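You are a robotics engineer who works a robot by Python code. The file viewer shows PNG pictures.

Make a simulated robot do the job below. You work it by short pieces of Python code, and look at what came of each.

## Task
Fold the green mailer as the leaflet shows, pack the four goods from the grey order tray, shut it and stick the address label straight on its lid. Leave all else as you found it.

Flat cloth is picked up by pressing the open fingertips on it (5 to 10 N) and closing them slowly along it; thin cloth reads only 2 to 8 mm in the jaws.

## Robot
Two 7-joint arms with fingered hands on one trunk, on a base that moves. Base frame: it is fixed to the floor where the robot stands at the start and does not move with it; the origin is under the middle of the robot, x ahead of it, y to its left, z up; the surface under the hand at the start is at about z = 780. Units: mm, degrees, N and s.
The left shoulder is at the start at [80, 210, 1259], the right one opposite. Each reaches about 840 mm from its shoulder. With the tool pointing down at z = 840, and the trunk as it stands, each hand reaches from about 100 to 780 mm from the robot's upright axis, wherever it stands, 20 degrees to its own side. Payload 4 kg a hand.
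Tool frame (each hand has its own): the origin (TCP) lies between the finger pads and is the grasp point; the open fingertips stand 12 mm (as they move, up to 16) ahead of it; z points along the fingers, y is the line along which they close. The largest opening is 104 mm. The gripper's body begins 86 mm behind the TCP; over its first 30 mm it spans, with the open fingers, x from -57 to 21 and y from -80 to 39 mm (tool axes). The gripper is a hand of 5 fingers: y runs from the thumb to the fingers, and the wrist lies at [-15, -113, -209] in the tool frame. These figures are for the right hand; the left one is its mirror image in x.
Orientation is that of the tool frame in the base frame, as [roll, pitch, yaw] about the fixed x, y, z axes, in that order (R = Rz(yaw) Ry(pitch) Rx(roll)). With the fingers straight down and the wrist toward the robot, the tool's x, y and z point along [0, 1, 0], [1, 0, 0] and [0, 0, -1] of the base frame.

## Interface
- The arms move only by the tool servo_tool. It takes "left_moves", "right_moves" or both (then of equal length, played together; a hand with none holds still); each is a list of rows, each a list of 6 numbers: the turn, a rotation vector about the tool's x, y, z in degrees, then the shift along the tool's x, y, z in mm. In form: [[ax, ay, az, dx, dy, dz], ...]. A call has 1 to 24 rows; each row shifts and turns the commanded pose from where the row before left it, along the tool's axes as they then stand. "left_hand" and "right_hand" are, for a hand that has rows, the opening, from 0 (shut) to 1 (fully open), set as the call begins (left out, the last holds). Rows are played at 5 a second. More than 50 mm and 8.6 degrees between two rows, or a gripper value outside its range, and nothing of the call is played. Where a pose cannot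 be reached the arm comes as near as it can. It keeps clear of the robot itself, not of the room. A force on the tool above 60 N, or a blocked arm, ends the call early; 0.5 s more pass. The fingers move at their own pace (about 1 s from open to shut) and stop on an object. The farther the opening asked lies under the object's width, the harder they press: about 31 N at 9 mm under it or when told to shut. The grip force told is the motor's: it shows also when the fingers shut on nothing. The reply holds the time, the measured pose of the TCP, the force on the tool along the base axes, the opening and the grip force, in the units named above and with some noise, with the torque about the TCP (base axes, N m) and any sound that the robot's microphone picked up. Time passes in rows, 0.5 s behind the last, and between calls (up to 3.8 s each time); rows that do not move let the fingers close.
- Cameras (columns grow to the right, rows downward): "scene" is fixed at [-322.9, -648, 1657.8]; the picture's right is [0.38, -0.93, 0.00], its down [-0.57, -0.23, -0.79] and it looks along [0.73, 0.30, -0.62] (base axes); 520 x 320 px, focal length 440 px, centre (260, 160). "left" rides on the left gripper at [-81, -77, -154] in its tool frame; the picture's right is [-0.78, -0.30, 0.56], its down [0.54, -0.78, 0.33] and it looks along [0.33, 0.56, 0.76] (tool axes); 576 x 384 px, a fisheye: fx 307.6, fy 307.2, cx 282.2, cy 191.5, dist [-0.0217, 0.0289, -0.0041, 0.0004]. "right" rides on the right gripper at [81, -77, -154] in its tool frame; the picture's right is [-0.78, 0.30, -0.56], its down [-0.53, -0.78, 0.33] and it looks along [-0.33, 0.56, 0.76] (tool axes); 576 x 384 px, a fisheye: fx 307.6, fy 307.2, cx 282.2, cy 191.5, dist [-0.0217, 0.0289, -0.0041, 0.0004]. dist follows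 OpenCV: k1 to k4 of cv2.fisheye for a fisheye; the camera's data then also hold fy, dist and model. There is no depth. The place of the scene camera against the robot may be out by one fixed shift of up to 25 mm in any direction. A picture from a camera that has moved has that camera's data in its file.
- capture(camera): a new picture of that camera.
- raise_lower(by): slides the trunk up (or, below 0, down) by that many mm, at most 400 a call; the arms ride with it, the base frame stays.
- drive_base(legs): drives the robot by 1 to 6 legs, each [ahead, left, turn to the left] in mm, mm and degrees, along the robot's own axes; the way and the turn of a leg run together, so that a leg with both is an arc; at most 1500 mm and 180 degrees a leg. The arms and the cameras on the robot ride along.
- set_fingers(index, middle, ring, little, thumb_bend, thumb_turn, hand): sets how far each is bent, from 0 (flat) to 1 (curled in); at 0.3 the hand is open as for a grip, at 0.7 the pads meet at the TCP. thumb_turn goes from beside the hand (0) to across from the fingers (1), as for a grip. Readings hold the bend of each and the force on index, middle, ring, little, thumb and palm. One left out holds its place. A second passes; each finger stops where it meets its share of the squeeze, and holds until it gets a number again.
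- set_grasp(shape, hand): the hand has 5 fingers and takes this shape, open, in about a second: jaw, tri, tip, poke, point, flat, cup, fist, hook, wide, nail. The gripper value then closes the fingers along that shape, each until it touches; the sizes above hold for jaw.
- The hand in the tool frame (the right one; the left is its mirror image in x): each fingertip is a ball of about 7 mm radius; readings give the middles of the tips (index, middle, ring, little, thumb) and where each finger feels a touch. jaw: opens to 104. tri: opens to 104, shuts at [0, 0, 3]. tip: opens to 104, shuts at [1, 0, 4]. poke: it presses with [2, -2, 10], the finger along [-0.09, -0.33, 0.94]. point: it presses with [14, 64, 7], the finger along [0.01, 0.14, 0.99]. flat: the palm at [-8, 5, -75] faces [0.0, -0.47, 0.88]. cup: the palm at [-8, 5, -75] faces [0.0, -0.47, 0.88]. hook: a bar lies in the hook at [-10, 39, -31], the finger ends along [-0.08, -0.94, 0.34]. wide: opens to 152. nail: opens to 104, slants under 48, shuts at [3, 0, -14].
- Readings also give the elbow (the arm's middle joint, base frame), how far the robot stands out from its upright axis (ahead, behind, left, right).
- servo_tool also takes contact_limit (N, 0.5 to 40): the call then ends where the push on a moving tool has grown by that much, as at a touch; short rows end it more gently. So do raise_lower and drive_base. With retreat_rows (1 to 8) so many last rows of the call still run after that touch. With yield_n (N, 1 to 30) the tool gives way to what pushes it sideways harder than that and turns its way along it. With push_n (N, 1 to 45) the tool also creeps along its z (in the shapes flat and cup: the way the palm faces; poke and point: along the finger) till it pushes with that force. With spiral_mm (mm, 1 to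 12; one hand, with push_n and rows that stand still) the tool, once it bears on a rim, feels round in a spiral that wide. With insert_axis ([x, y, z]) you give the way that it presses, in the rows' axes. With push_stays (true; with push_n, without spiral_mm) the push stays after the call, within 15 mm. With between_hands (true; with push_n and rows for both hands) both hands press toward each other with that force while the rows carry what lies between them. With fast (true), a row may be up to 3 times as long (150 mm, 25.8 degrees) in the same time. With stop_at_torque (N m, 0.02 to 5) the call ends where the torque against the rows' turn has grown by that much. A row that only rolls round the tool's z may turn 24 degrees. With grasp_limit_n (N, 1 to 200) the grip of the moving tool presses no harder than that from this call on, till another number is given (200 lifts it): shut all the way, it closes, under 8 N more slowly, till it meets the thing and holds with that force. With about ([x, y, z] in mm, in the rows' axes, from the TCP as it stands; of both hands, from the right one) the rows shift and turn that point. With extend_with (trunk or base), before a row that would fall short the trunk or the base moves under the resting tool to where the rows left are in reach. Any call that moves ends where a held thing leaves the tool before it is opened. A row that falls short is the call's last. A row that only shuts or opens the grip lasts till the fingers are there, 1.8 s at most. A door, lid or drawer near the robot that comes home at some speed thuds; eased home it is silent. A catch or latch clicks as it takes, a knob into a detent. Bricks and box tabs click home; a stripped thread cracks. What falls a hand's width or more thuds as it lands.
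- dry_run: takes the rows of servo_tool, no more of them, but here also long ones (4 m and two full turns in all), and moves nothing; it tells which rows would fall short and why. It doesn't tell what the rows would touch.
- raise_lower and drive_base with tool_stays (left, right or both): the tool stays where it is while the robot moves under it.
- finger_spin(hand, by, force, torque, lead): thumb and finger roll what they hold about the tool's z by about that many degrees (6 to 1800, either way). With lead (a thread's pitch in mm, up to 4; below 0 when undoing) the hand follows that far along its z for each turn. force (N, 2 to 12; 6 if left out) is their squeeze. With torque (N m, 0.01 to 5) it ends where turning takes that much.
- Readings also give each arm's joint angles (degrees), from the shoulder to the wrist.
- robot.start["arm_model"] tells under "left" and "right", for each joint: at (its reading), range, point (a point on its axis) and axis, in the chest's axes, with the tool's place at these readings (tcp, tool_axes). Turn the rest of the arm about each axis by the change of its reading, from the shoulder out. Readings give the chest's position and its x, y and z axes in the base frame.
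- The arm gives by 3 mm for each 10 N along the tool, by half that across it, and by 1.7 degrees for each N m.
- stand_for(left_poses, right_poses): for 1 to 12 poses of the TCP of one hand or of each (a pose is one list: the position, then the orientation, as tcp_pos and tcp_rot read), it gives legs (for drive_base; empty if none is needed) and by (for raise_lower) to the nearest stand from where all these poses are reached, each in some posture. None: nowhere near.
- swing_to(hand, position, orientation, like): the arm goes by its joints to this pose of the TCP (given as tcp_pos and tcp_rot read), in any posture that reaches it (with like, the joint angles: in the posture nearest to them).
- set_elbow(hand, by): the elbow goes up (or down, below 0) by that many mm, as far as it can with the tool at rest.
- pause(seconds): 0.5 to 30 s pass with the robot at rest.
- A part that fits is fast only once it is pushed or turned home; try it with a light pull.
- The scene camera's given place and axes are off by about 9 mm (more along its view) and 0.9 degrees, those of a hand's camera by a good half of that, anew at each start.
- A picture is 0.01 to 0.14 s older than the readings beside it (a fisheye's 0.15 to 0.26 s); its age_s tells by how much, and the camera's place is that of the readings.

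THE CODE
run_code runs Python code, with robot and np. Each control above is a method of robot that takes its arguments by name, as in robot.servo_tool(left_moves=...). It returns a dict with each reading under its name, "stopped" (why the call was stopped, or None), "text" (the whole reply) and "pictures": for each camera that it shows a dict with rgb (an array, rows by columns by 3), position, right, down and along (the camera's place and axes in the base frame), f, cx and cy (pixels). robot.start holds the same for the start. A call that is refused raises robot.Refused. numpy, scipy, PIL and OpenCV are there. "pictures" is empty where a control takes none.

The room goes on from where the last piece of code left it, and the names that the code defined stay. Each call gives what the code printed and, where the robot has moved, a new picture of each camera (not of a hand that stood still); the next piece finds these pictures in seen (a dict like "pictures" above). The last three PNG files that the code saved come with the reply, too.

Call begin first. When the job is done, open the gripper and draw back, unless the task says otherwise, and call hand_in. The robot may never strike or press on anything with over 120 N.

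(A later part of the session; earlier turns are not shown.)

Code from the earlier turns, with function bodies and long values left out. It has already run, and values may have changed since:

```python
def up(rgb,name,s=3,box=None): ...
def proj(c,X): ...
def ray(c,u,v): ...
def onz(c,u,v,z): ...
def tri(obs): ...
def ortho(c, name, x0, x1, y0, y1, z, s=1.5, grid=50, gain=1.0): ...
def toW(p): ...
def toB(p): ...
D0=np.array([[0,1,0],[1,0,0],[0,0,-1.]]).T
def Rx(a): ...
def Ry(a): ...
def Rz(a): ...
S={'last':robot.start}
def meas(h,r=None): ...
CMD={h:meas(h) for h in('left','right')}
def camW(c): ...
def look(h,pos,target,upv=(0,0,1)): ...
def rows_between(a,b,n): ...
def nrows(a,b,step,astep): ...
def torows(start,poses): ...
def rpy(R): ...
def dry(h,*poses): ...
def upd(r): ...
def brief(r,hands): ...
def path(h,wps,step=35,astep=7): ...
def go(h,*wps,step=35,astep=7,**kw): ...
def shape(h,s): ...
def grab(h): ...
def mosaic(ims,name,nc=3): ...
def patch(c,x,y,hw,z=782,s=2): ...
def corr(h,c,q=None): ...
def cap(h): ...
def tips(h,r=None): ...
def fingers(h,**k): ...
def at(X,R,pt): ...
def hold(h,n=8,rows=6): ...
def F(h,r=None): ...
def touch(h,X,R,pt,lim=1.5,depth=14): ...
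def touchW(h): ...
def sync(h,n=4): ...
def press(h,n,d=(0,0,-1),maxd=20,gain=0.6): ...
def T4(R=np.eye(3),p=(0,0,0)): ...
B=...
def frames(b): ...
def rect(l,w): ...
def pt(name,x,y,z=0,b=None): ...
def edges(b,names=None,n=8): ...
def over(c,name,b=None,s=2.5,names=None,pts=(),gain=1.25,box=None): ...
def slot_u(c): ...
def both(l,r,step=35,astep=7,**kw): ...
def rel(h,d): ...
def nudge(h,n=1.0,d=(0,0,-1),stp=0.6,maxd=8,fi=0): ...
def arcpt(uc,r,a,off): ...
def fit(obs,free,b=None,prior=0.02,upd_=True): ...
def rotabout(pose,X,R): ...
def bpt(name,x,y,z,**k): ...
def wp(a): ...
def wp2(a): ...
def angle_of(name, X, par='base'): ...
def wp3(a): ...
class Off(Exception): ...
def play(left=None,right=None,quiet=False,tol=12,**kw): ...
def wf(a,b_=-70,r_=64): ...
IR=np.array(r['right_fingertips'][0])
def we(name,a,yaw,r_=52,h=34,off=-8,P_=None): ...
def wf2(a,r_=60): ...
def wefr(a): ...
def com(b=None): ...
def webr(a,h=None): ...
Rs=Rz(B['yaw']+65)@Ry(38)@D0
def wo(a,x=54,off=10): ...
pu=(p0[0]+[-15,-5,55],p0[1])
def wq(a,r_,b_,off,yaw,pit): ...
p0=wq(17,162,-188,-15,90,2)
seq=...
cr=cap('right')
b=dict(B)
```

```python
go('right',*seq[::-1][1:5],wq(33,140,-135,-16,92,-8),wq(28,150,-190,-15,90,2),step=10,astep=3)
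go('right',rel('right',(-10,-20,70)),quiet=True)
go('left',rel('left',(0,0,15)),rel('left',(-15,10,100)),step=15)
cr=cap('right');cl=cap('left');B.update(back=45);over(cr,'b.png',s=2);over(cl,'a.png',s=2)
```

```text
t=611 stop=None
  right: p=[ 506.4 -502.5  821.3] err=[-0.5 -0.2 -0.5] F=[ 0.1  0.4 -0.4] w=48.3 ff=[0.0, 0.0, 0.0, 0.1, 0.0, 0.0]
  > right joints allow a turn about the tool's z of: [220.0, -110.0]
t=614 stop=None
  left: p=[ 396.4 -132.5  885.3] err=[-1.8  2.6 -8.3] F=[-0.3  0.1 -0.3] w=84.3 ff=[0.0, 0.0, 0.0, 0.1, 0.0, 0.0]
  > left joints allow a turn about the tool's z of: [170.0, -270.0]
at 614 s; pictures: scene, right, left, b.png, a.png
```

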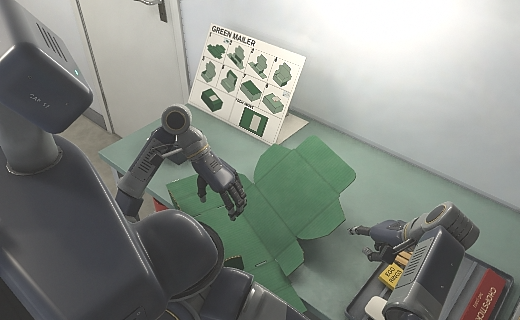

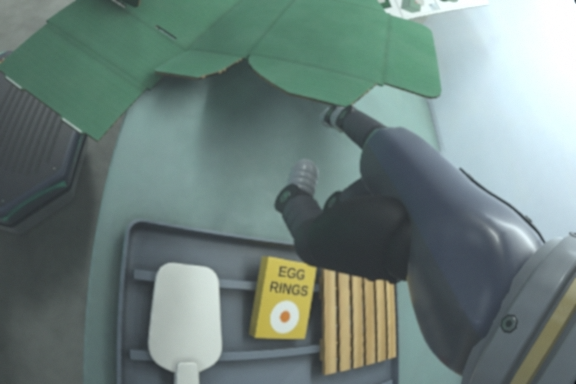

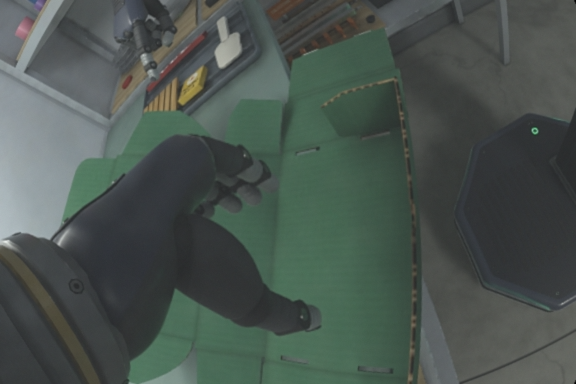

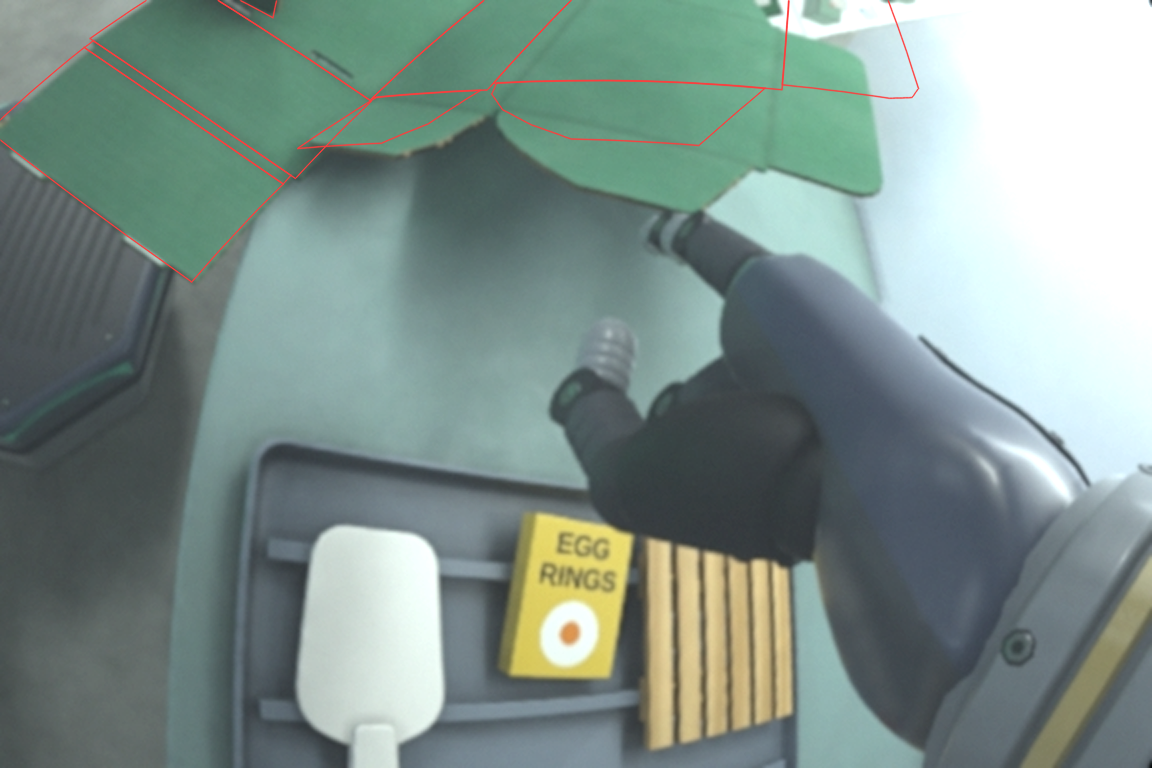

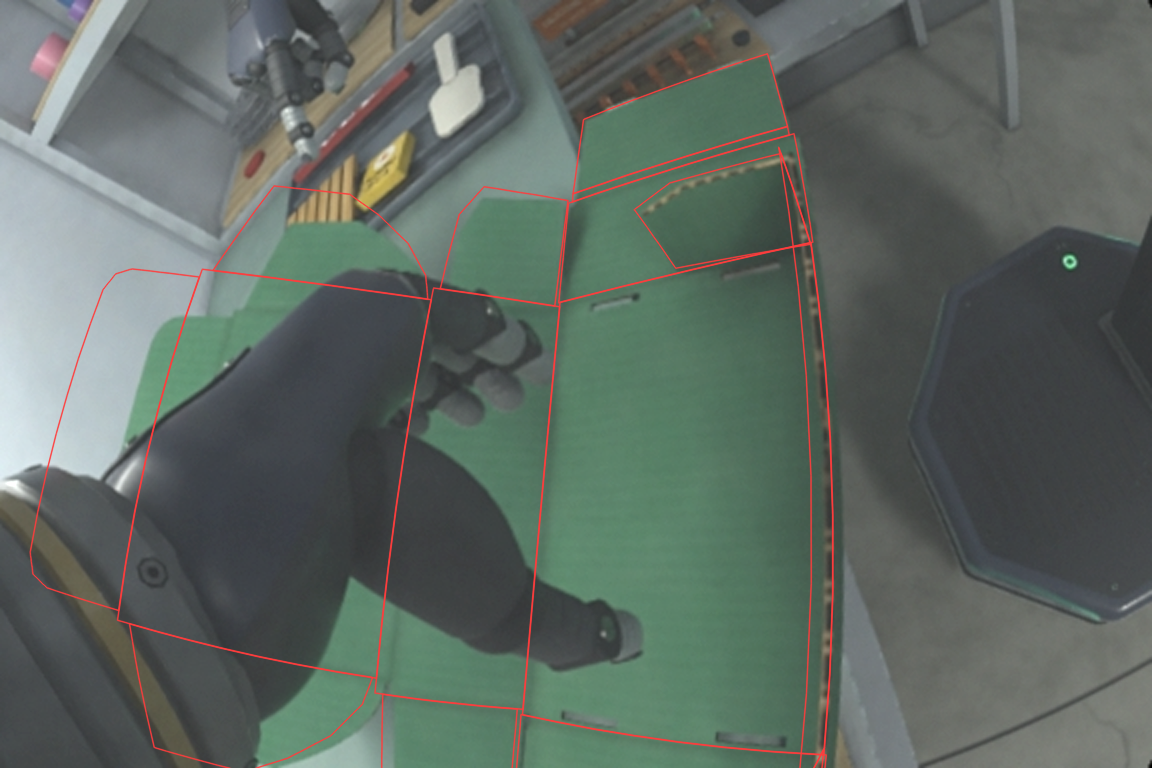

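```python
B.update(back=31)
print(sync('left'),sync('right'))
go('left',((330,-60,920),Rz(-30)@D0),quiet=True);shape('left','poke')
go('right',((400,-430,920),Rz(30)@D0),quiet=True);shape('right','poke')
PK={h:np.array(S['last'][h+'_fingertips'][0]) for h in CMD}
def pushpose(b,off=-8,h=56,dz=0,bb=92):
    return (at(pt('front',h,-bb,off,b)+[0,0,dz],Rz(b['yaw']-25)@D0,PK['left']),at(pt('front',h,bb,off,b)+[0,0,dz],Rz(b['yaw']+35)@D0,PK['right']))
a,b_=pushpose(B,-20);au,bu=pushpose(B,-20,dz=60)
tg=dict(B);tg.update(u=465,v=-175,yaw=0)
at_,bt_=pushpose(tg)
print(robot.dry_run(left_moves=torows(CMD['left'],[au,a,at_]),right_moves=torows(CMD['right'],[bu,b_,bt_]))['text'])
```

```text
[-0.8  0.8 -7.2] [ 0.3 -0.5 -0.1]
right hand would fall short: row 1, 2 (row 1: the arm would meet the robot's body; short by 103.0 mm and 6.0 degrees; another posture of the arm reaches the last pose; with extend_with the robot looks for a place from which the rows are in reach)
left fingertips at the last pose, as now bent (base frame): [[329.0, -201.0, 838.0], [333.0, -190.0, 888.0], [342.0, -176.0, 896.0], [349.0, -166.0, 903.0], [323.0, -201.0, 882.0]]
right fingertips at the last pose, as now bent (base frame): [[266.0, -375.0, 836.0], [262.0, -389.0, 884.0], [263.0, -404.0, 889.0], [265.0, -417.0, 895.0], [260.0, -368.0, 878.0]]
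at 625 s; pictures: scene, right, left
```

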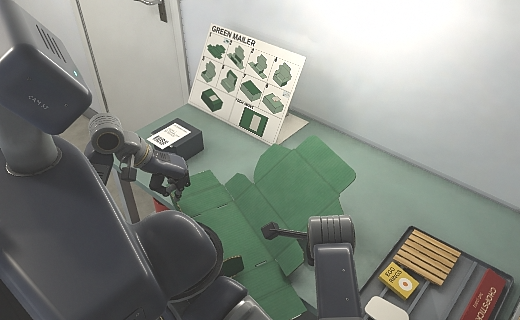

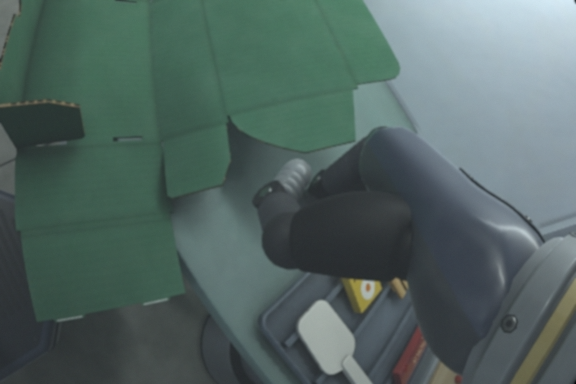

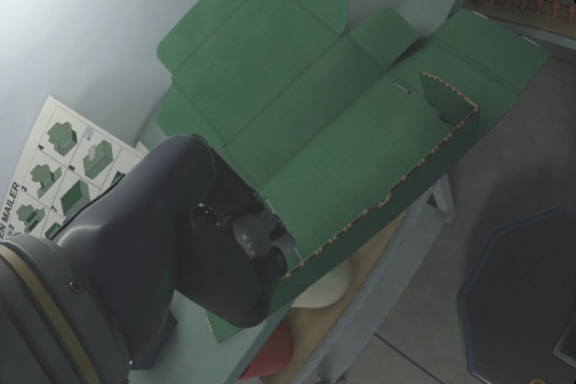

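```python
r=upd(robot.pause(seconds=1));print(r['right_fingertips'],r['right_bend'],r['left_fingertips'])
PK={h:np.array(S['last'][h+'_fingertips'][0]) for h in CMD}
def pushpose(b,off=-8,h=56,dz=0,bb=92):
    return (at(pt('front',h,-bb,off,b)+[0,0,dz],Rz(-35)@D0,PK['left']),at(pt('front',h,bb,off,b)+[0,0,dz],Rz(60)@D0,PK['right']))
a,b_=pushpose(B,-20);au,bu=pushpose(B,-20,dz=60);at_,bt_=pushpose(tg)
print(robot.dry_run(left_moves=torows(CMD['left'],[au,a,at_]),right_moves=torows(CMD['right'],[bu,b_,bt_]))['text'])
```

```text
[[2.3, -0.1, 3.1], [-8.9, -5.5, -47.4], [-24.8, -7.1, -55.2], [-37.9, -8.1, -61.1], [5.5, -3.3, -40.8]] [0.71, 0.93, 0.95, 0.96, 1.0, 1.0] [[-2.3, 0.8, 3.5], [9.5, -4.3, -46.6], [24.8, -7.4, -54.9], [37.3, -8.8, -61.7], [-5.6, -3.6, -40.6]]
every row is in reach
left fingertips at the last pose, as now bent (base frame): [[329.0, -201.0, 838.0], [335.0, -191.0, 888.0], [346.0, -179.0, 896.0], [355.0, -170.0, 903.0], [323.0, -200.0, 882.0]]
right fingertips at the last pose, as now bent (base frame): [[266.0, -375.0, 837.0], [270.0, -386.0, 887.0], [278.0, -400.0, 895.0], [286.0, -411.0, 901.0], [261.0, -374.0, 881.0]]
at 626 s; pictures: scene
```

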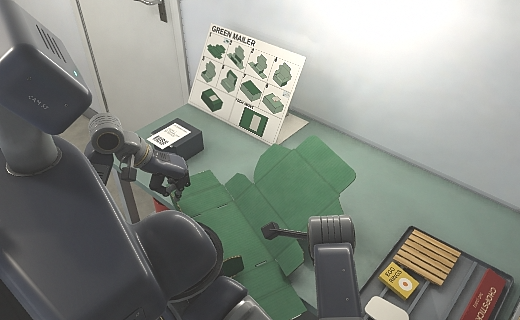

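```python
both([au,a],[bu,b_],step=20)
L=[];R_=[]
for t in np.linspace(0,1,23):
    b=dict(B)
    for k in('u','v','yaw'): b[k]=B[k]+(tg[k]-B[k])*t
    x,y=pushpose(b,-8-12*max(0,1-t*6));L.append(x);R_.append(y)
play(left=L,right=R_)
both([rel('left',(-20,0,0)),rel('left',(-30,10,70))],[rel('right',(-20,0,0)),rel('right',(-30,-30,70))],quiet=True)
B.update(u=465,v=-160,yaw=0)
cr=cap('right');cl=cap('left');over(cr,'b.png',s=2);over(cl,'a.png',s=2)
```

```text
t=630 stop=None
  left: p=[335.8 -31.4 840. ] err=[0.2 0.8 0.5] F=[-0.1 -0.3  0. ] w=0.0 ff=[0.0, 0.1, 0.0, 0.0, 0.1, 0.1]
  right: p=[ 269.3 -206.5  838.9] err=[-1.9  0.9 -0.2] F=[-1.1 -0.7 -1.2] w=0.1 ff=[0.0, 0.0, 0.1, 0.0, 0.1, 0.0]
  > left joints allow a turn about the tool's z of: [230.0, -30.0]
  > right joints allow a turn about the tool's z of: [50.0, -30.0]
t=635 stop=None
  left: p=[376.3 -79.2 841.3] err=[-0.5  1.5  0.7] F=[-0.6  0.8  0.9] w=0.0 ff=[0.0, 0.0, 0.1, 0.0, 0.0, 0.0]
  right: p=[ 377.3 -267.1  839.3] err=[-0.9  1.  -0.9] F=[-0.4 -0.4  0. ] w=0.1 ff=[0.5, 0.2, 0.0, 0.1, 0.0, 0.0]
  > left joints allow a turn about the tool's z of: [220.0, -70.0]
  > right joints allow a turn about the tool's z of: [80.0, -10.0]
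at 636 s; pictures: scene, right, left, b.png, a.png
```

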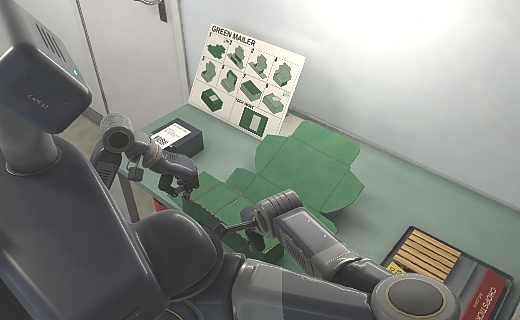

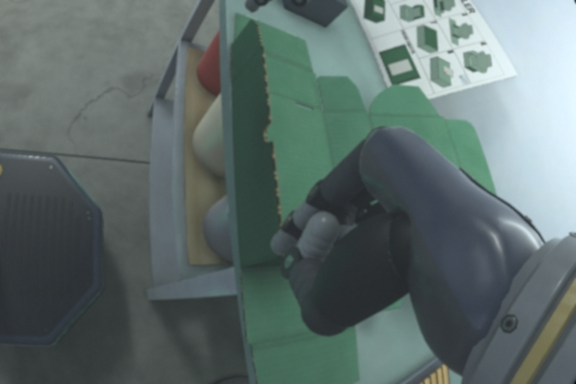

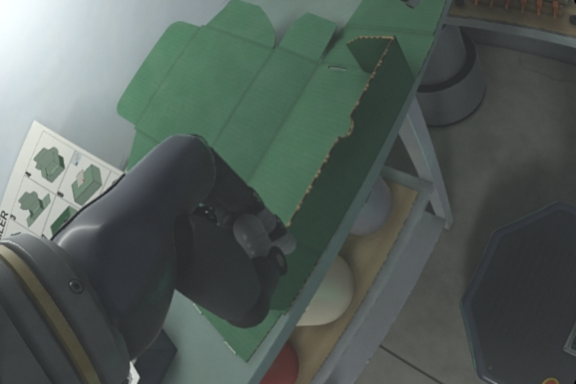

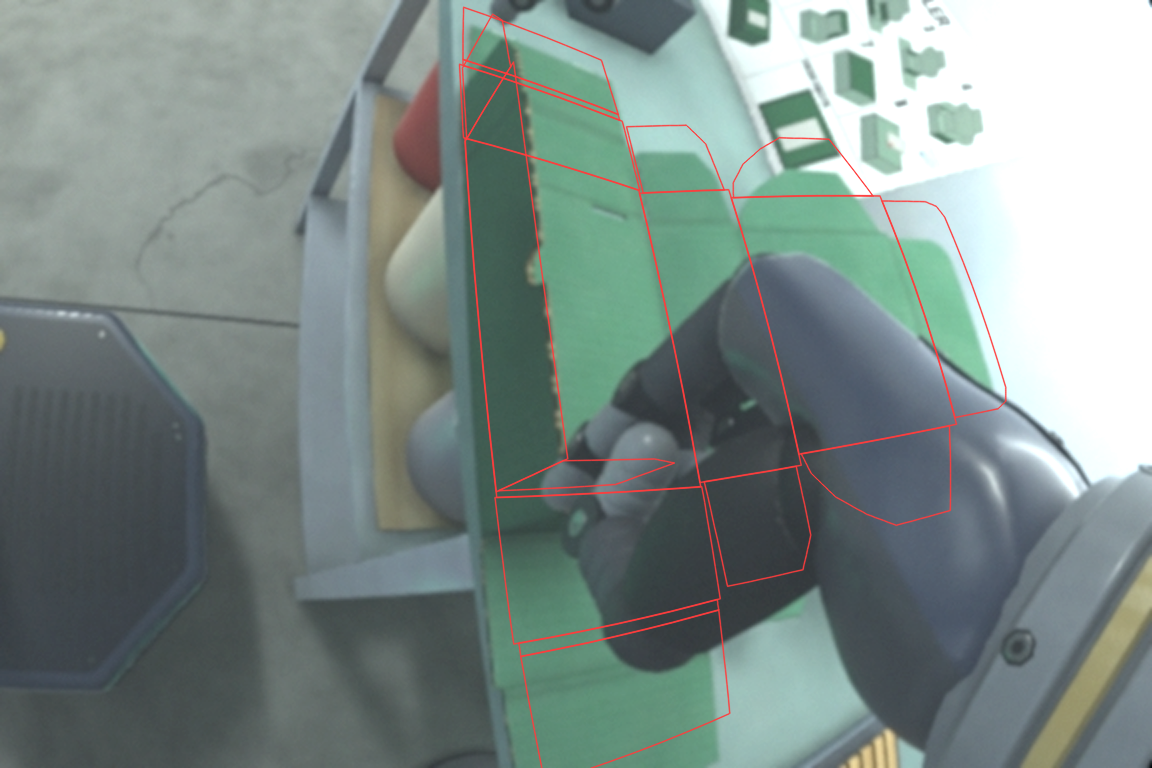

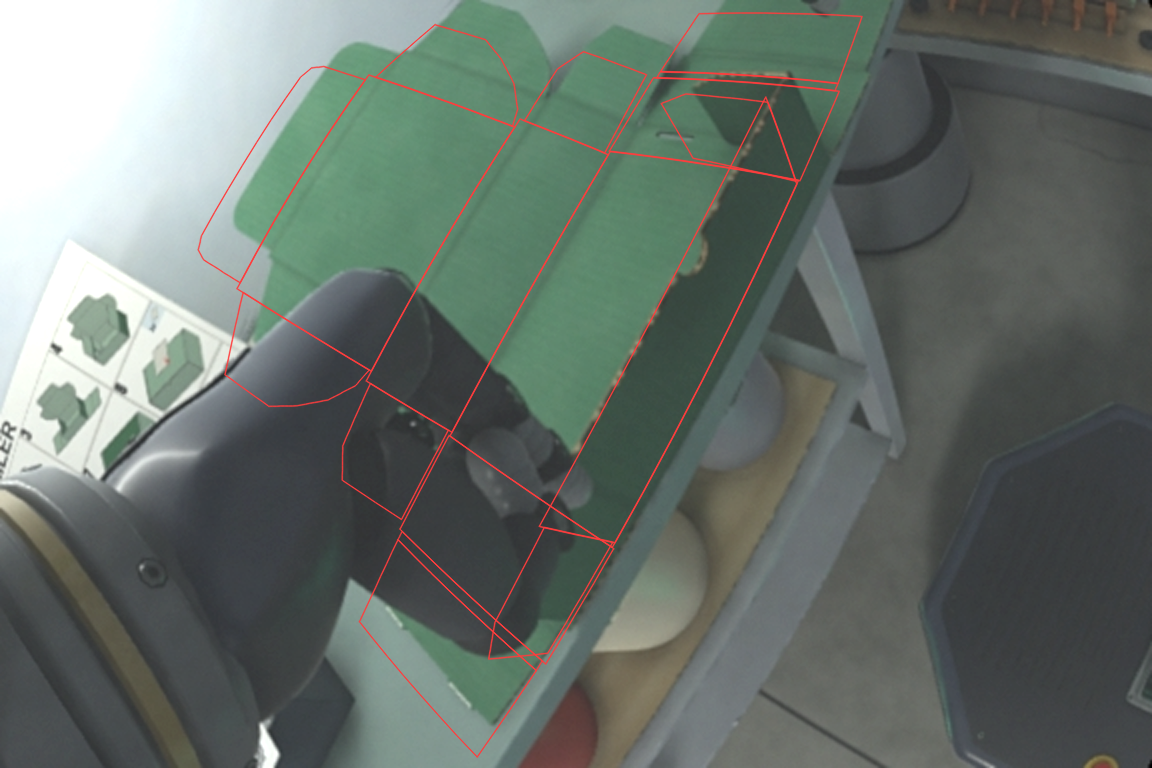

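```python
B.update(u=462,v=-186,yaw=-1)
b=fit([(cl,'base',57,-111.5,329,67),(cl,'efr',0,-72,395,38),(cl,'il',73,71,247,361),(cl,'wr',0,2,274,47),(cl,'ebr',72,57,308,13),(cr,'base',57,111.5,313,108),(cr,'base',26,111.5,296,104),(cr,'il',73,-71,305,41),(cr,'base',-76,-117.5,241,266),(cr,'ebl',72,-57,348,76)],['u','v','yaw','back','front'])
go('right',((400,-430,930),Rz(60)@D0),quiet=True)
r=upd(robot.drive_base(legs=[[35,0,0]],tool_stays='both'));print(r['stopped'],r['robot x, y, heading'])
r=upd(robot.raise_lower(by=-40,tool_stays='both'));print(r['stopped'],toW(r['left_elbow']),toW(r['right_elbow']))
print(sync('left'),sync('right'))
shape('left','jaw');shape('right','point');fingers('right',index=0.03)
RL=Rz(B['yaw'])@Ry(2)@D0
X=pt('base',-86,15)
go('left',(X+[0,0,125],RL),(X+[0,0,25],RL),left_hand=1.0,step=15)
go('left',(X+[0,0,5],RL),step=2,contact_limit=3);hold('left',12,10);print(touchW('left'))
over(cap('left'),'a.png',s=2)
```

```text
{'u': 457.6, 'v': -184.0, 'yaw': -3.0, 'back': 30.2, 'front': 91.1} res [-1. -1.  0. -1. -6.  2. -2.  1.  0. -1. -0.  1.  0. -1.  1. -1. -3.  2. -0.  0.]
None [-29.3, -189.5, -19.6]
None [217.1 145.3 856.8] [ 102.4 -697.6 1152.3]
[ 1.2 -0.1  0.1] [-1.1  1.1 -0.7]
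t=652 stop=None
  left: p=[ 372.1 -163.1  805.3] err=[-0.4  1.5 -1.7] F=[0.6 0.3 1.1] w=102.4 ff=[0.1, 0.0, 0.1, 0.0, 0.0, 0.0]
  > left joints allow a turn about the tool's z of: [60.0, -70.0]
t=654 stop=stopped in row 8 (left hand): the force on the tool changed by as much as was asked; the commanded pose now lies on the row's line, as far along as the tool got
  left: p=[ 373.6 -164.6  797. ] err=[ 1.1 -0.  10. ] F=[ 0.2 -0.   2.4] w=103.1 ff=[0.0, 2.1, 0.0, 0.1, 0.0, 0.0]
  > left joints allow a turn about the tool's z of: [70.0, -70.0]
  > stopped in row 8 (left hand): the force on the tool changed by as much as was asked; the commanded pose now lies on the row's line, as far along as the tool got
t=657 stop=None
  left: p=[ 373.4 -163.2  794.7] err=[-0.2  1.4 -2.3] F=[-1.9  1.4 11.2] w=103.1 ff=[0.0, 11.4, 0.0, 0.0, 0.1, 0.0]
  > left joints allow a turn about the tool's z of: [70.0, -70.0]
[None, [435.6, -156.8, 782.1], None, None, None]
at 657 s; pictures: scene, right, left, a.png
```

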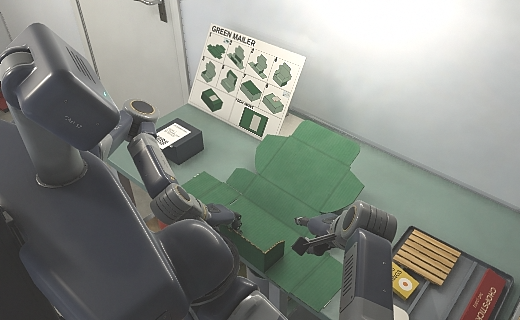

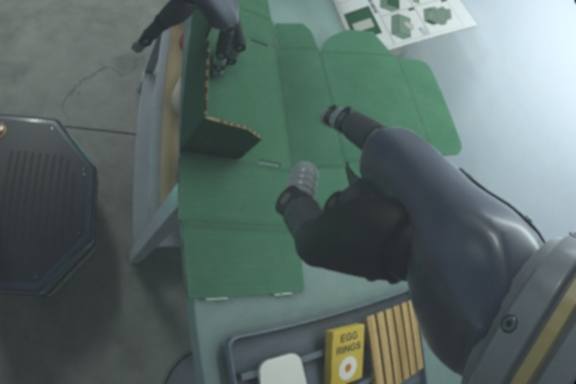

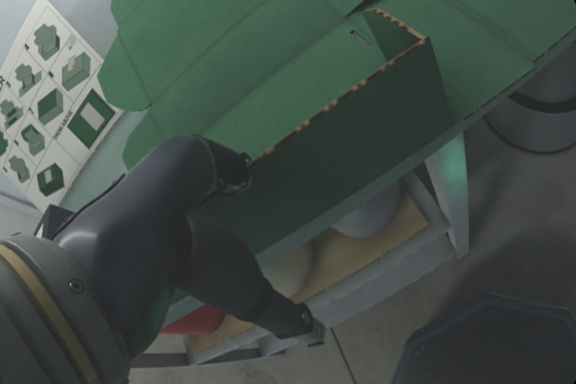

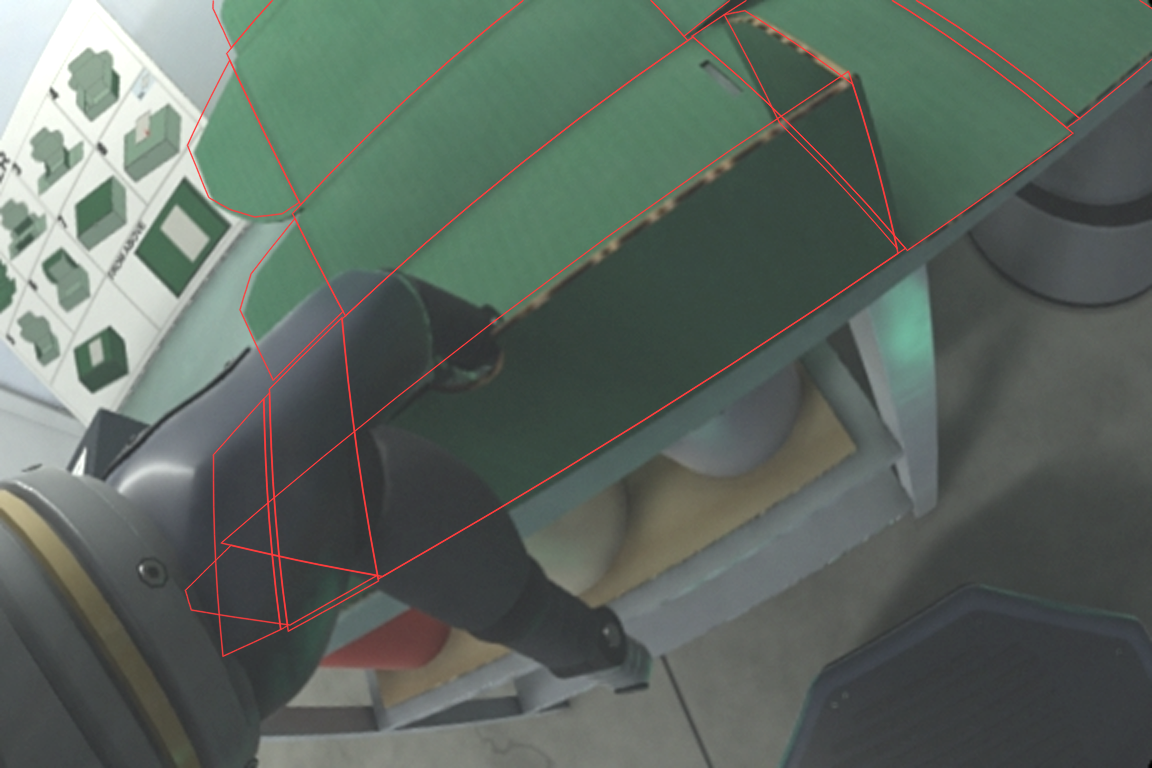

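```python
IR=np.array(S['last']['right_fingertips'][0]);print(IR)
p0=wq(30,135,-192,-24,85,0)
seq=[wq(30,135,-150,-24,85,-3),wq(38,125,-120,-18,88,-10),wq(46,112,-100,-13,94,-16),wq(54,105,-90,-10,98,-16),wq(64,102,-75,-8,104,-14),wq(74,100,-50,-8,110,-10),wq(84,96,-25,-8,115,-8),wq(95,92,-5,-8,117,-6),wq(105,90,0,-8,117,-6)]
pu=(p0[0]+[-40,-10,70],p0[1])
dry('right',pu,p0,*seq,wq(128,90,0,-8,117,-6))
go('right',pu,step=20,quiet=True)
go('right',p0,step=8,contact_limit=2)
go('right',*seq[:4],step=8,astep=3);print(touchW('right'),F('left'))
go('right',*seq[4:],step=8,astep=3);print(touchW('right'),F('left'),S['last']['left_finger forces'])
cr=cap('right');cl=cap('left');b=dict(B);b.update(back=102);over(cr,'b.png',b,s=2);over(cl,'a.png',b,s=2)
```

```text
[ 10.8  93.9 -20.5]
every row is in reach
right fingertips at the last pose, as now bent (base frame): [[396.0, -335.0, 859.0], [424.0, -437.0, 884.0], [440.0, -440.0, 889.0], [452.0, -439.0, 894.0], [394.0, -400.0, 857.0]]
t=663 stop=None
  right: p=[ 650.5 -482.6  808.2] err=[ 0.8 -1.6 -0. ] F=[ 0.3  0.3 -0.1] w=49.0 ff=[0.0, 0.0, 0.0, 0.0, 0.0, 0.1]
  > right joints allow a turn about the tool's z of: [60.0, -10.0]
t=667 stop=None
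  right: p=[ 617.1 -365.7  815. ] err=[ 0.6 -0.7 -0.5] F=[ 0.9 -0.1 -0.9] w=55.3 ff=[0.8, 0.0, 0.0, 0.1, 0.0, 0.0]
  > right joints allow a turn about the tool's z of: [70.0, -20.0]
[[595.4, -296.8, 880.7], None, None, None, None] [-1.   0.4 12. ]
t=671 stop=None
  right: p=[ 566.6 -266.6  840.7] err=[ 1.7 -0.4 -0.1] F=[ 2.7 -0.5 -0.4] w=44.5 ff=[3.4, 0.0, 0.0, 0.0, 0.0, 0.0]
  > right joints allow a turn about the tool's z of: [70.0, -60.0]
[[510.1, -188.8, 867.4], None, None, None, None] [-1.8  0.4 14.1] [0.0, 13.2, 0.0, 0.0, 0.0, 0.1]
at 671 s; pictures: scene, right, b.png, a.png
```

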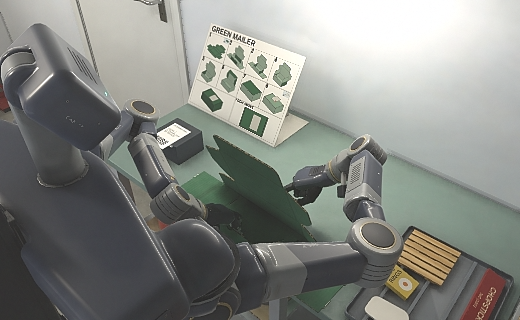

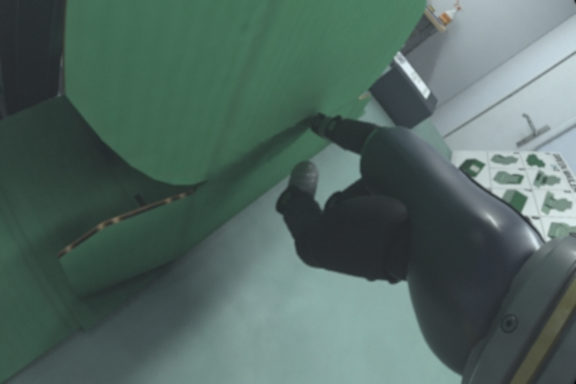

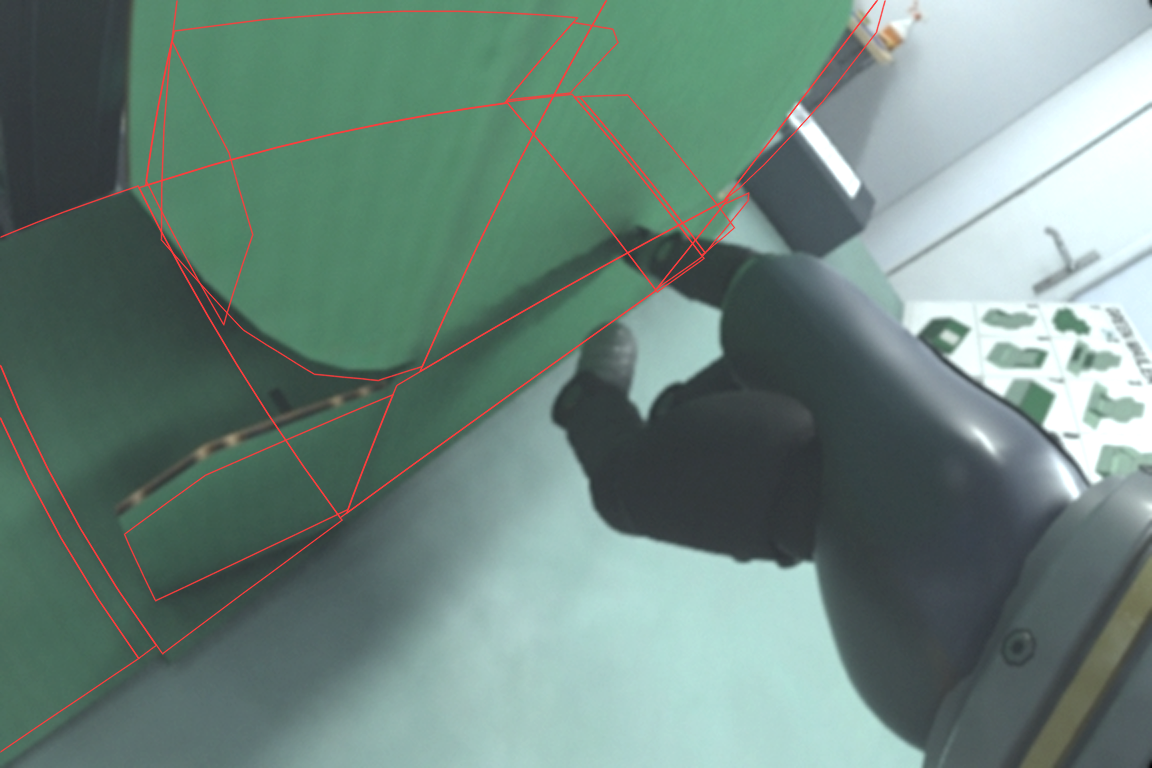

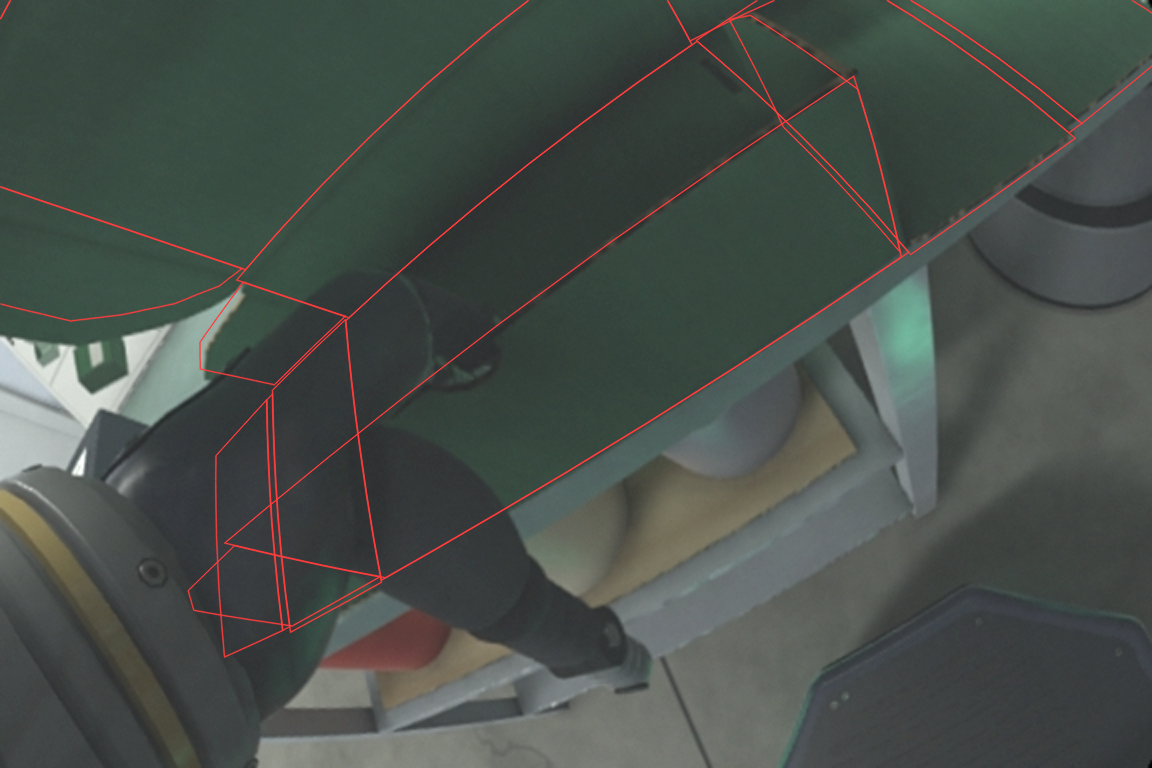

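```python
for a in (110,115,120,125):
    go('right',wq(a,90,0,-8,117,-6),step=4,quiet=True);r=upd(robot.pause(seconds=0.6));t=touchW('right')
    print(a,r['right_finger forces'],[angle_of('back',x) for x in (t or []) if x],F('right'),F('left'))
    if max(r['right_finger forces'])>8: break
go('right',*[wq(a,90,0,-8,117,-6) for a in (115,105,95,85,78)],wq(70,95,-60,-8,108,-12),step=8,astep=3)
cr=cap('right');cl=cap('left');b=dict(B);b.update(back=92,ebr=5);over(cr,'b.png',b,s=2);over(cl,'a.png',b,s=2)
```

```text
110 [2.3, 0.0, 0.0, 0.1, 0.1, 0.0] [(104.7, 94.3, 5.5)] [1.2 0.3 1.5] [-2.4 -0.4 10.9]
115 [2.3, 0.1, 0.0, 0.1, 0.1, 0.0] [(107.9, 86.1, 6.9)] [ 3.2 -0.6  0.1] [-2.4  0.6 13.3]
120 [2.0, 0.0, 0.1, 0.1, 0.1, 0.0] [(118.8, 98.1, 4.4)] [2.2 0.3 2. ] [-2.  -0.2 11.5]
125 [1.6, 0.1, 0.0, 0.0, 0.1, 0.1] [(124.6, 92.7, -0.3)] [ 1.  -0.4  1.8] [-1.1 -0.9  9.8]
t=682 stop=None
  right: p=[ 603.4 -331.9  829.1] err=[ 0.1 -0.   0.1] F=[ 0.9 -0.2 -0.9] w=48.4 ff=[0.0, 0.1, 0.0, 0.0, 0.0, 0.1]
  > right joints allow a turn about the tool's z of: [80.0, -30.0]
at 682 s; pictures: scene, right, b.png, a.png
```

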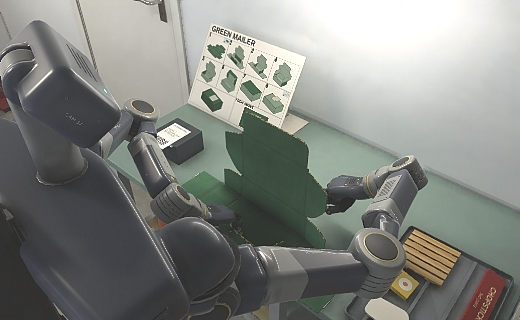

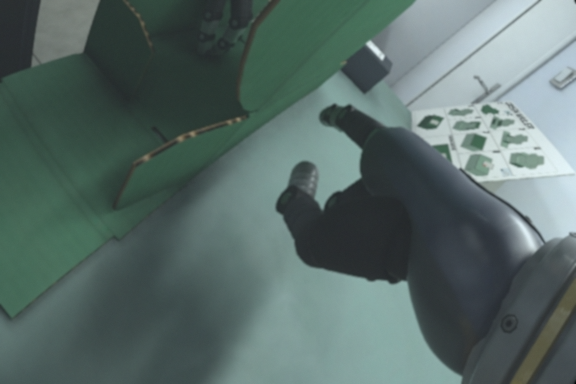

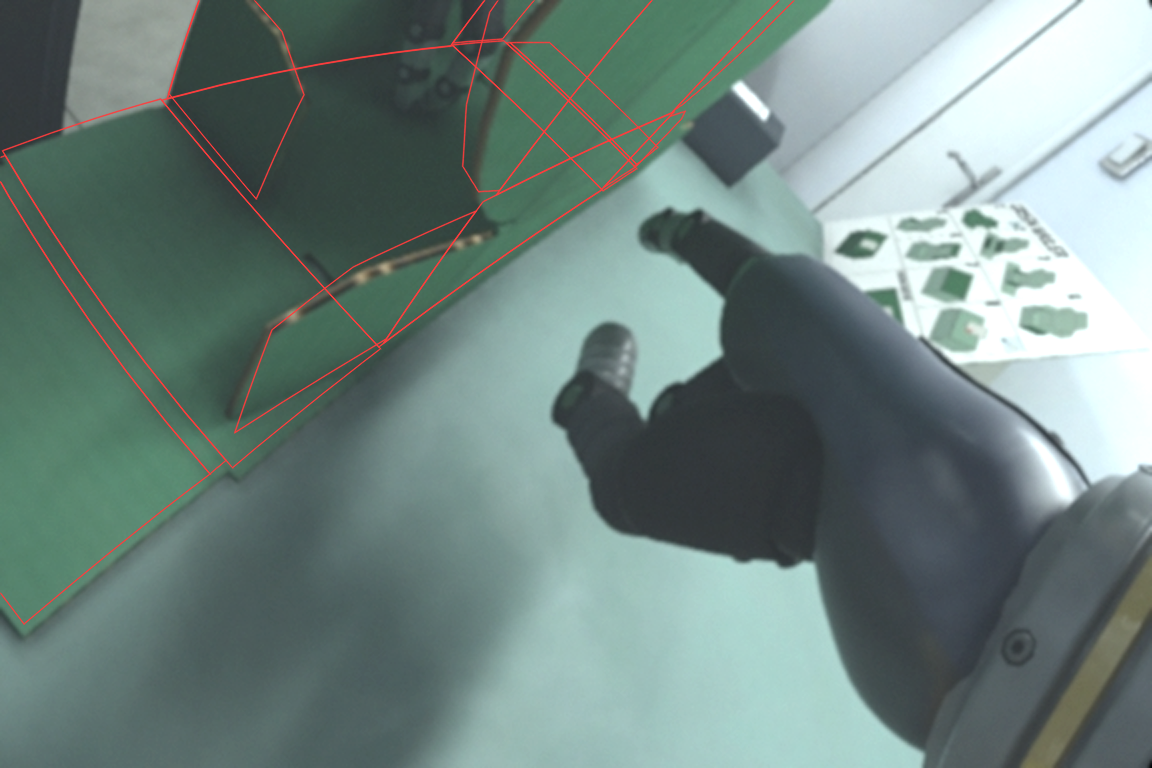

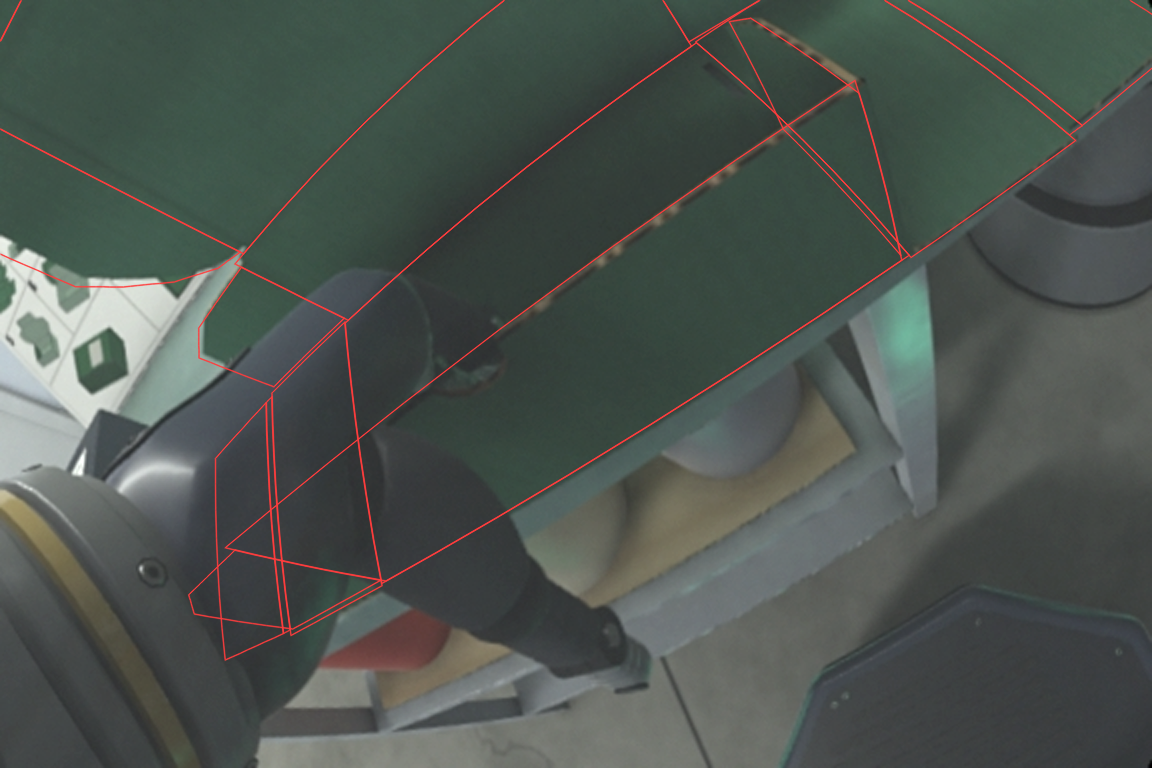

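```python
B.update(back=90,ebr=8,wr=18)
b=fit([(cr,'ebr',72,3,116,207),(cr,'ebr',72,57,136,162),(cr,'wr',0,2,252,110),(cr,'sr',76,77,119,239),(cr,'ir',73,71,12,317),(cr,'base',-76,-117.5,83,53),(cl,'wl',0,-2,122,125),(cl,'efr',0,-72,429,42),(cl,'base',-76,-117.5,455,127)],['u','v','yaw','back','front','ebr'])
go('right',wq(68,100,-150,-15,98,-8),wq(75,110,-225,-15,85,0),step=15,quiet=True)
go('right',((440,-470,930),Rz(80)@D0),quiet=True);shape('right','jaw')
go('left',rel('left',(0,0,15)),rel('left',(-5,0,110)),step=15,quiet=True);print(sync('left'))
go('left',((350,40,930),Rz(-40)@D0),quiet=True)
def hold_in(h,a=-22,bb=44,op=0.6,n=14):
    sg=1 if h=='left' else -1
    R=Rz(B['yaw']-sg*88)@D0;X=pt('base',a,sg*bb)
    go(h,(X+[0,0,135],R),quiet=True,**{h+'_hand':op});sync(h,2)
    go(h,(X+[0,0,22],R),step=12,quiet=True,contact_limit=3)
    if not S['last']['stopped']: go(h,(X+[0,0,5],R),step=2,contact_limit=3,quiet=True)
    hold(h,n,10);print(touchW(h))
hold_in('right')
shape('left','point');r=fingers('left',index=0.03);IL=np.array(r['left_fingertips'][0]);print(IL)
cl=cap('left');over(cl,'a.png',s=2)
```

```text
{'u': 457.3, 'v': -184.6, 'yaw': -2.4, 'back': 88.5, 'front': 91.9, 'ebr': 9.9} res [-2.  3.  0. -0.  4. -9. -1. -4.  1.  1. -3. -2. -2. -1. -0.  1. -0. -2.]
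[ 2.8 -0.5 -5.2]
t=705 stop=stopped in row 8 (right hand): the force on the tool changed by as much as was asked; the commanded pose now lies on the row's line, as far along as the tool got
  right: p=[ 432.4 -227.3  794.9] err=[-1.1  0.4  7.9] F=[-1.8  0.4  1.3] w=62.5 ff=[0.2, 1.5, 0.1, 0.0, 0.1, 0.0]
  > right joints allow a turn about the tool's z of: [10.0, -160.0]
  > stopped in row 8 (right hand): the force on the tool changed by as much as was asked; the commanded pose now lies on the row's line, as far along as the tool got
t=708 stop=None
  right: p=[ 432.8 -227.   794.8] err=[ 0.3  0.2 -0.1] F=[-0.7 -0.9 14.9] w=61.5 ff=[3.2, 2.9, 0.1, 0.0, 9.3, 0.0]
  > right joints allow a turn about the tool's z of: [10.0, -160.0]
[[425.2, -187.4, 781.9], [444.3, -190.6, 782.9], None, None, [425.5, -269.4, 783.0]]
[-10.9  94.5 -21.7]
at 710 s; pictures: scene, right, left, a.png
```

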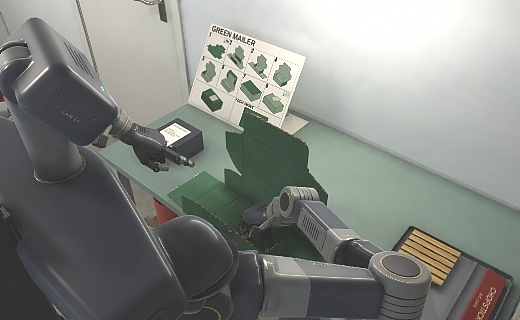

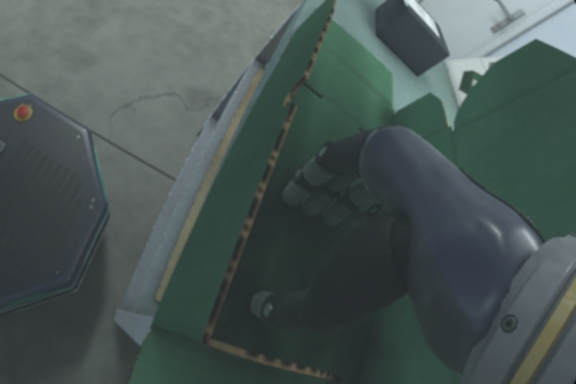

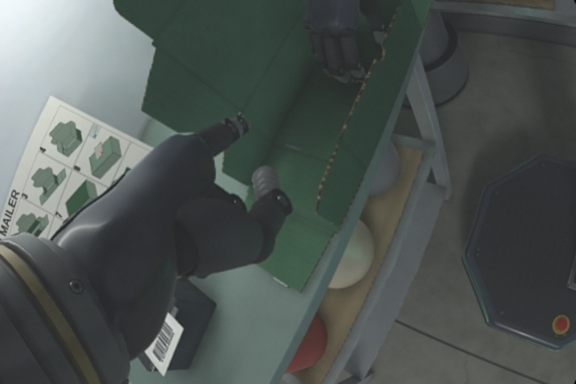

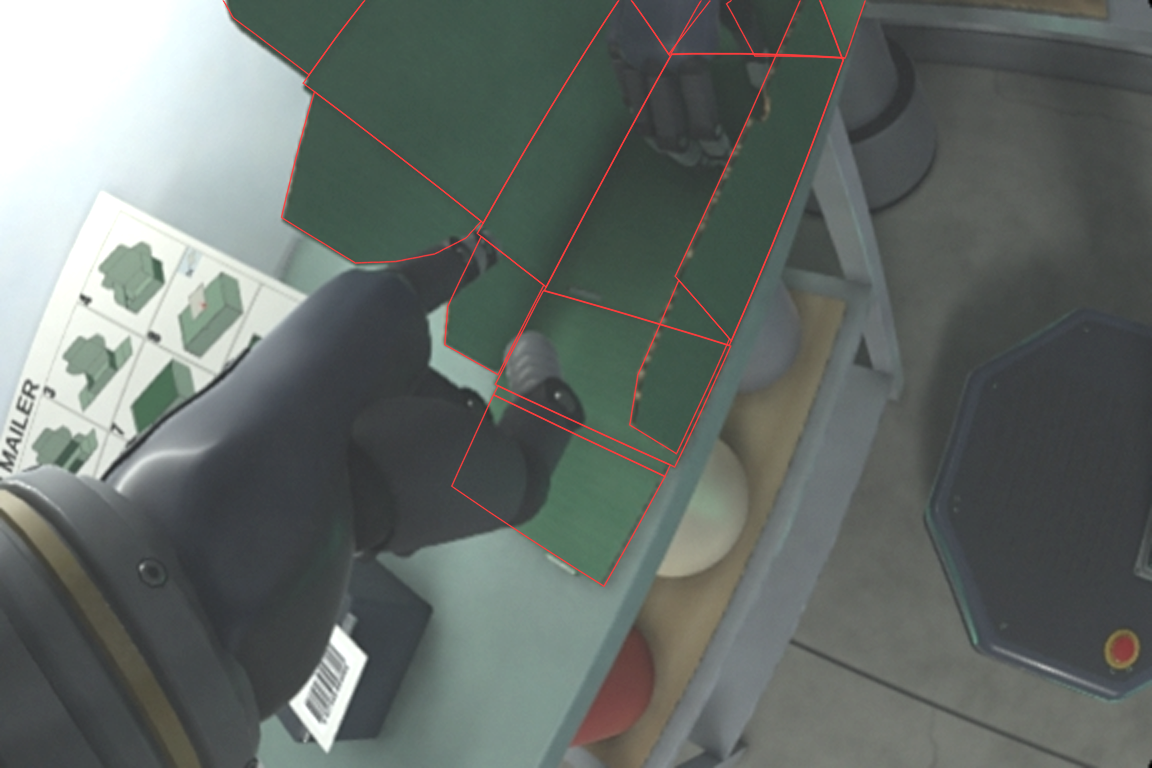

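```python
B.update(front=91)
def wel(name,a,yaw,r_=54,h=30,off=-8):
    sg=-1 if name in('ebl','efr') else 1
    return at(bpt(name,r_,sg*h,off,**{name:a}),Rz(B['yaw']-yaw)@D0,IL)
def wefl(a,h=None): return wel('efl',a,np.interp(a,[0,90,130],[45,88,98]),h=np.interp(a,[50,130],[36,24]) if h is None else h)
p0=wefl(-22)
dry('left',(p0[0]+[0,0,80],p0[1]),p0,*[wefl(a) for a in (0,30,60,90,110,130)])
go('left',(p0[0]+[-10,10,90],p0[1]),p0,step=20,quiet=True)
def sweep(h,fn,name,seqs,other,fi=0,lim=4,step=8):
    for seq in seqs:
        go(h,*[fn(a) for a in seq],step=step,astep=4,quiet=True)
        r=upd(robot.pause(seconds=0.6));t=touchW(h)
        print(seq[-1],r[h+'_finger forces'],[angle_of(name,x) for x in (t or []) if x],F(h),F(other))
        if F(other)[2]<8 or max(r[h+'_finger forces'])>lim: raise Off('force')
sweep('left',wefl,'efl',(range(-12,33,8),range(40,73,8),range(80,109,7),(114,120,125,129)),'right')
over(cap('left'),'b.png',{**B,'efl':128},s=2)
go('left',*[wefl(a,np.interp(a,[90,130],[19,23])) for a in range(122,57,-8)],step=8,astep=4)
cl=cap('left');over(cl,'a.png',{**B,'efl':90},s=2)
```

```text
left hand would fall short: row 2, 3 (row 2: joint 1, 6 at its end (1 is at the shoulder); short by 78.0 mm and 0.0 degrees; another posture of the arm reaches the last pose; with extend_with the robot looks for a place from which the rows are in reach)
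left fingertips at the last pose, as now bent (base frame): [[374.0, -233.0, 805.0], [443.0, -156.0, 840.0], [457.0, -161.0, 845.0], [468.0, -166.0, 848.0], [399.0, -175.0, 809.0]]
t=712 stop=None
  left: p=[296.5  69.6 889.8] err=[-8.8 11.5 93. ] F=[ 0.  -0.4 -0.2] w=48.9 ff=[0.0, 0.0, 0.0, 0.0, 0.0, 0.0]
  > left hand out of reach, approached as far as the arm can: row 4 (row 4: joint 1, 6 at its end (1 is at the shoulder); short by 4.0 mm and 0.0 degrees)
  > left joints allow a turn about the tool's z of: [210.0, 0.0]
Traceback (most recent call last):
  File "code84", line 9, in <module>
    go('left',(p0[0]+[-10,10,90],p0[1]),p0,step=20,quiet=True)
    ~~^^^^^^^^^^^^^^^^^^^^^^^^^^^^^^^^^^^^^^^^^^^^^^^^^^^^^^^^
  File "code4", line 38, in go
    return play(**{h:path(h,wps,step,astep)},**kw)
  File "code52", line 18, in play
    raise Off('pose mismatch')
Off: pose mismatch
at 712 s; pictures: scene, left
```

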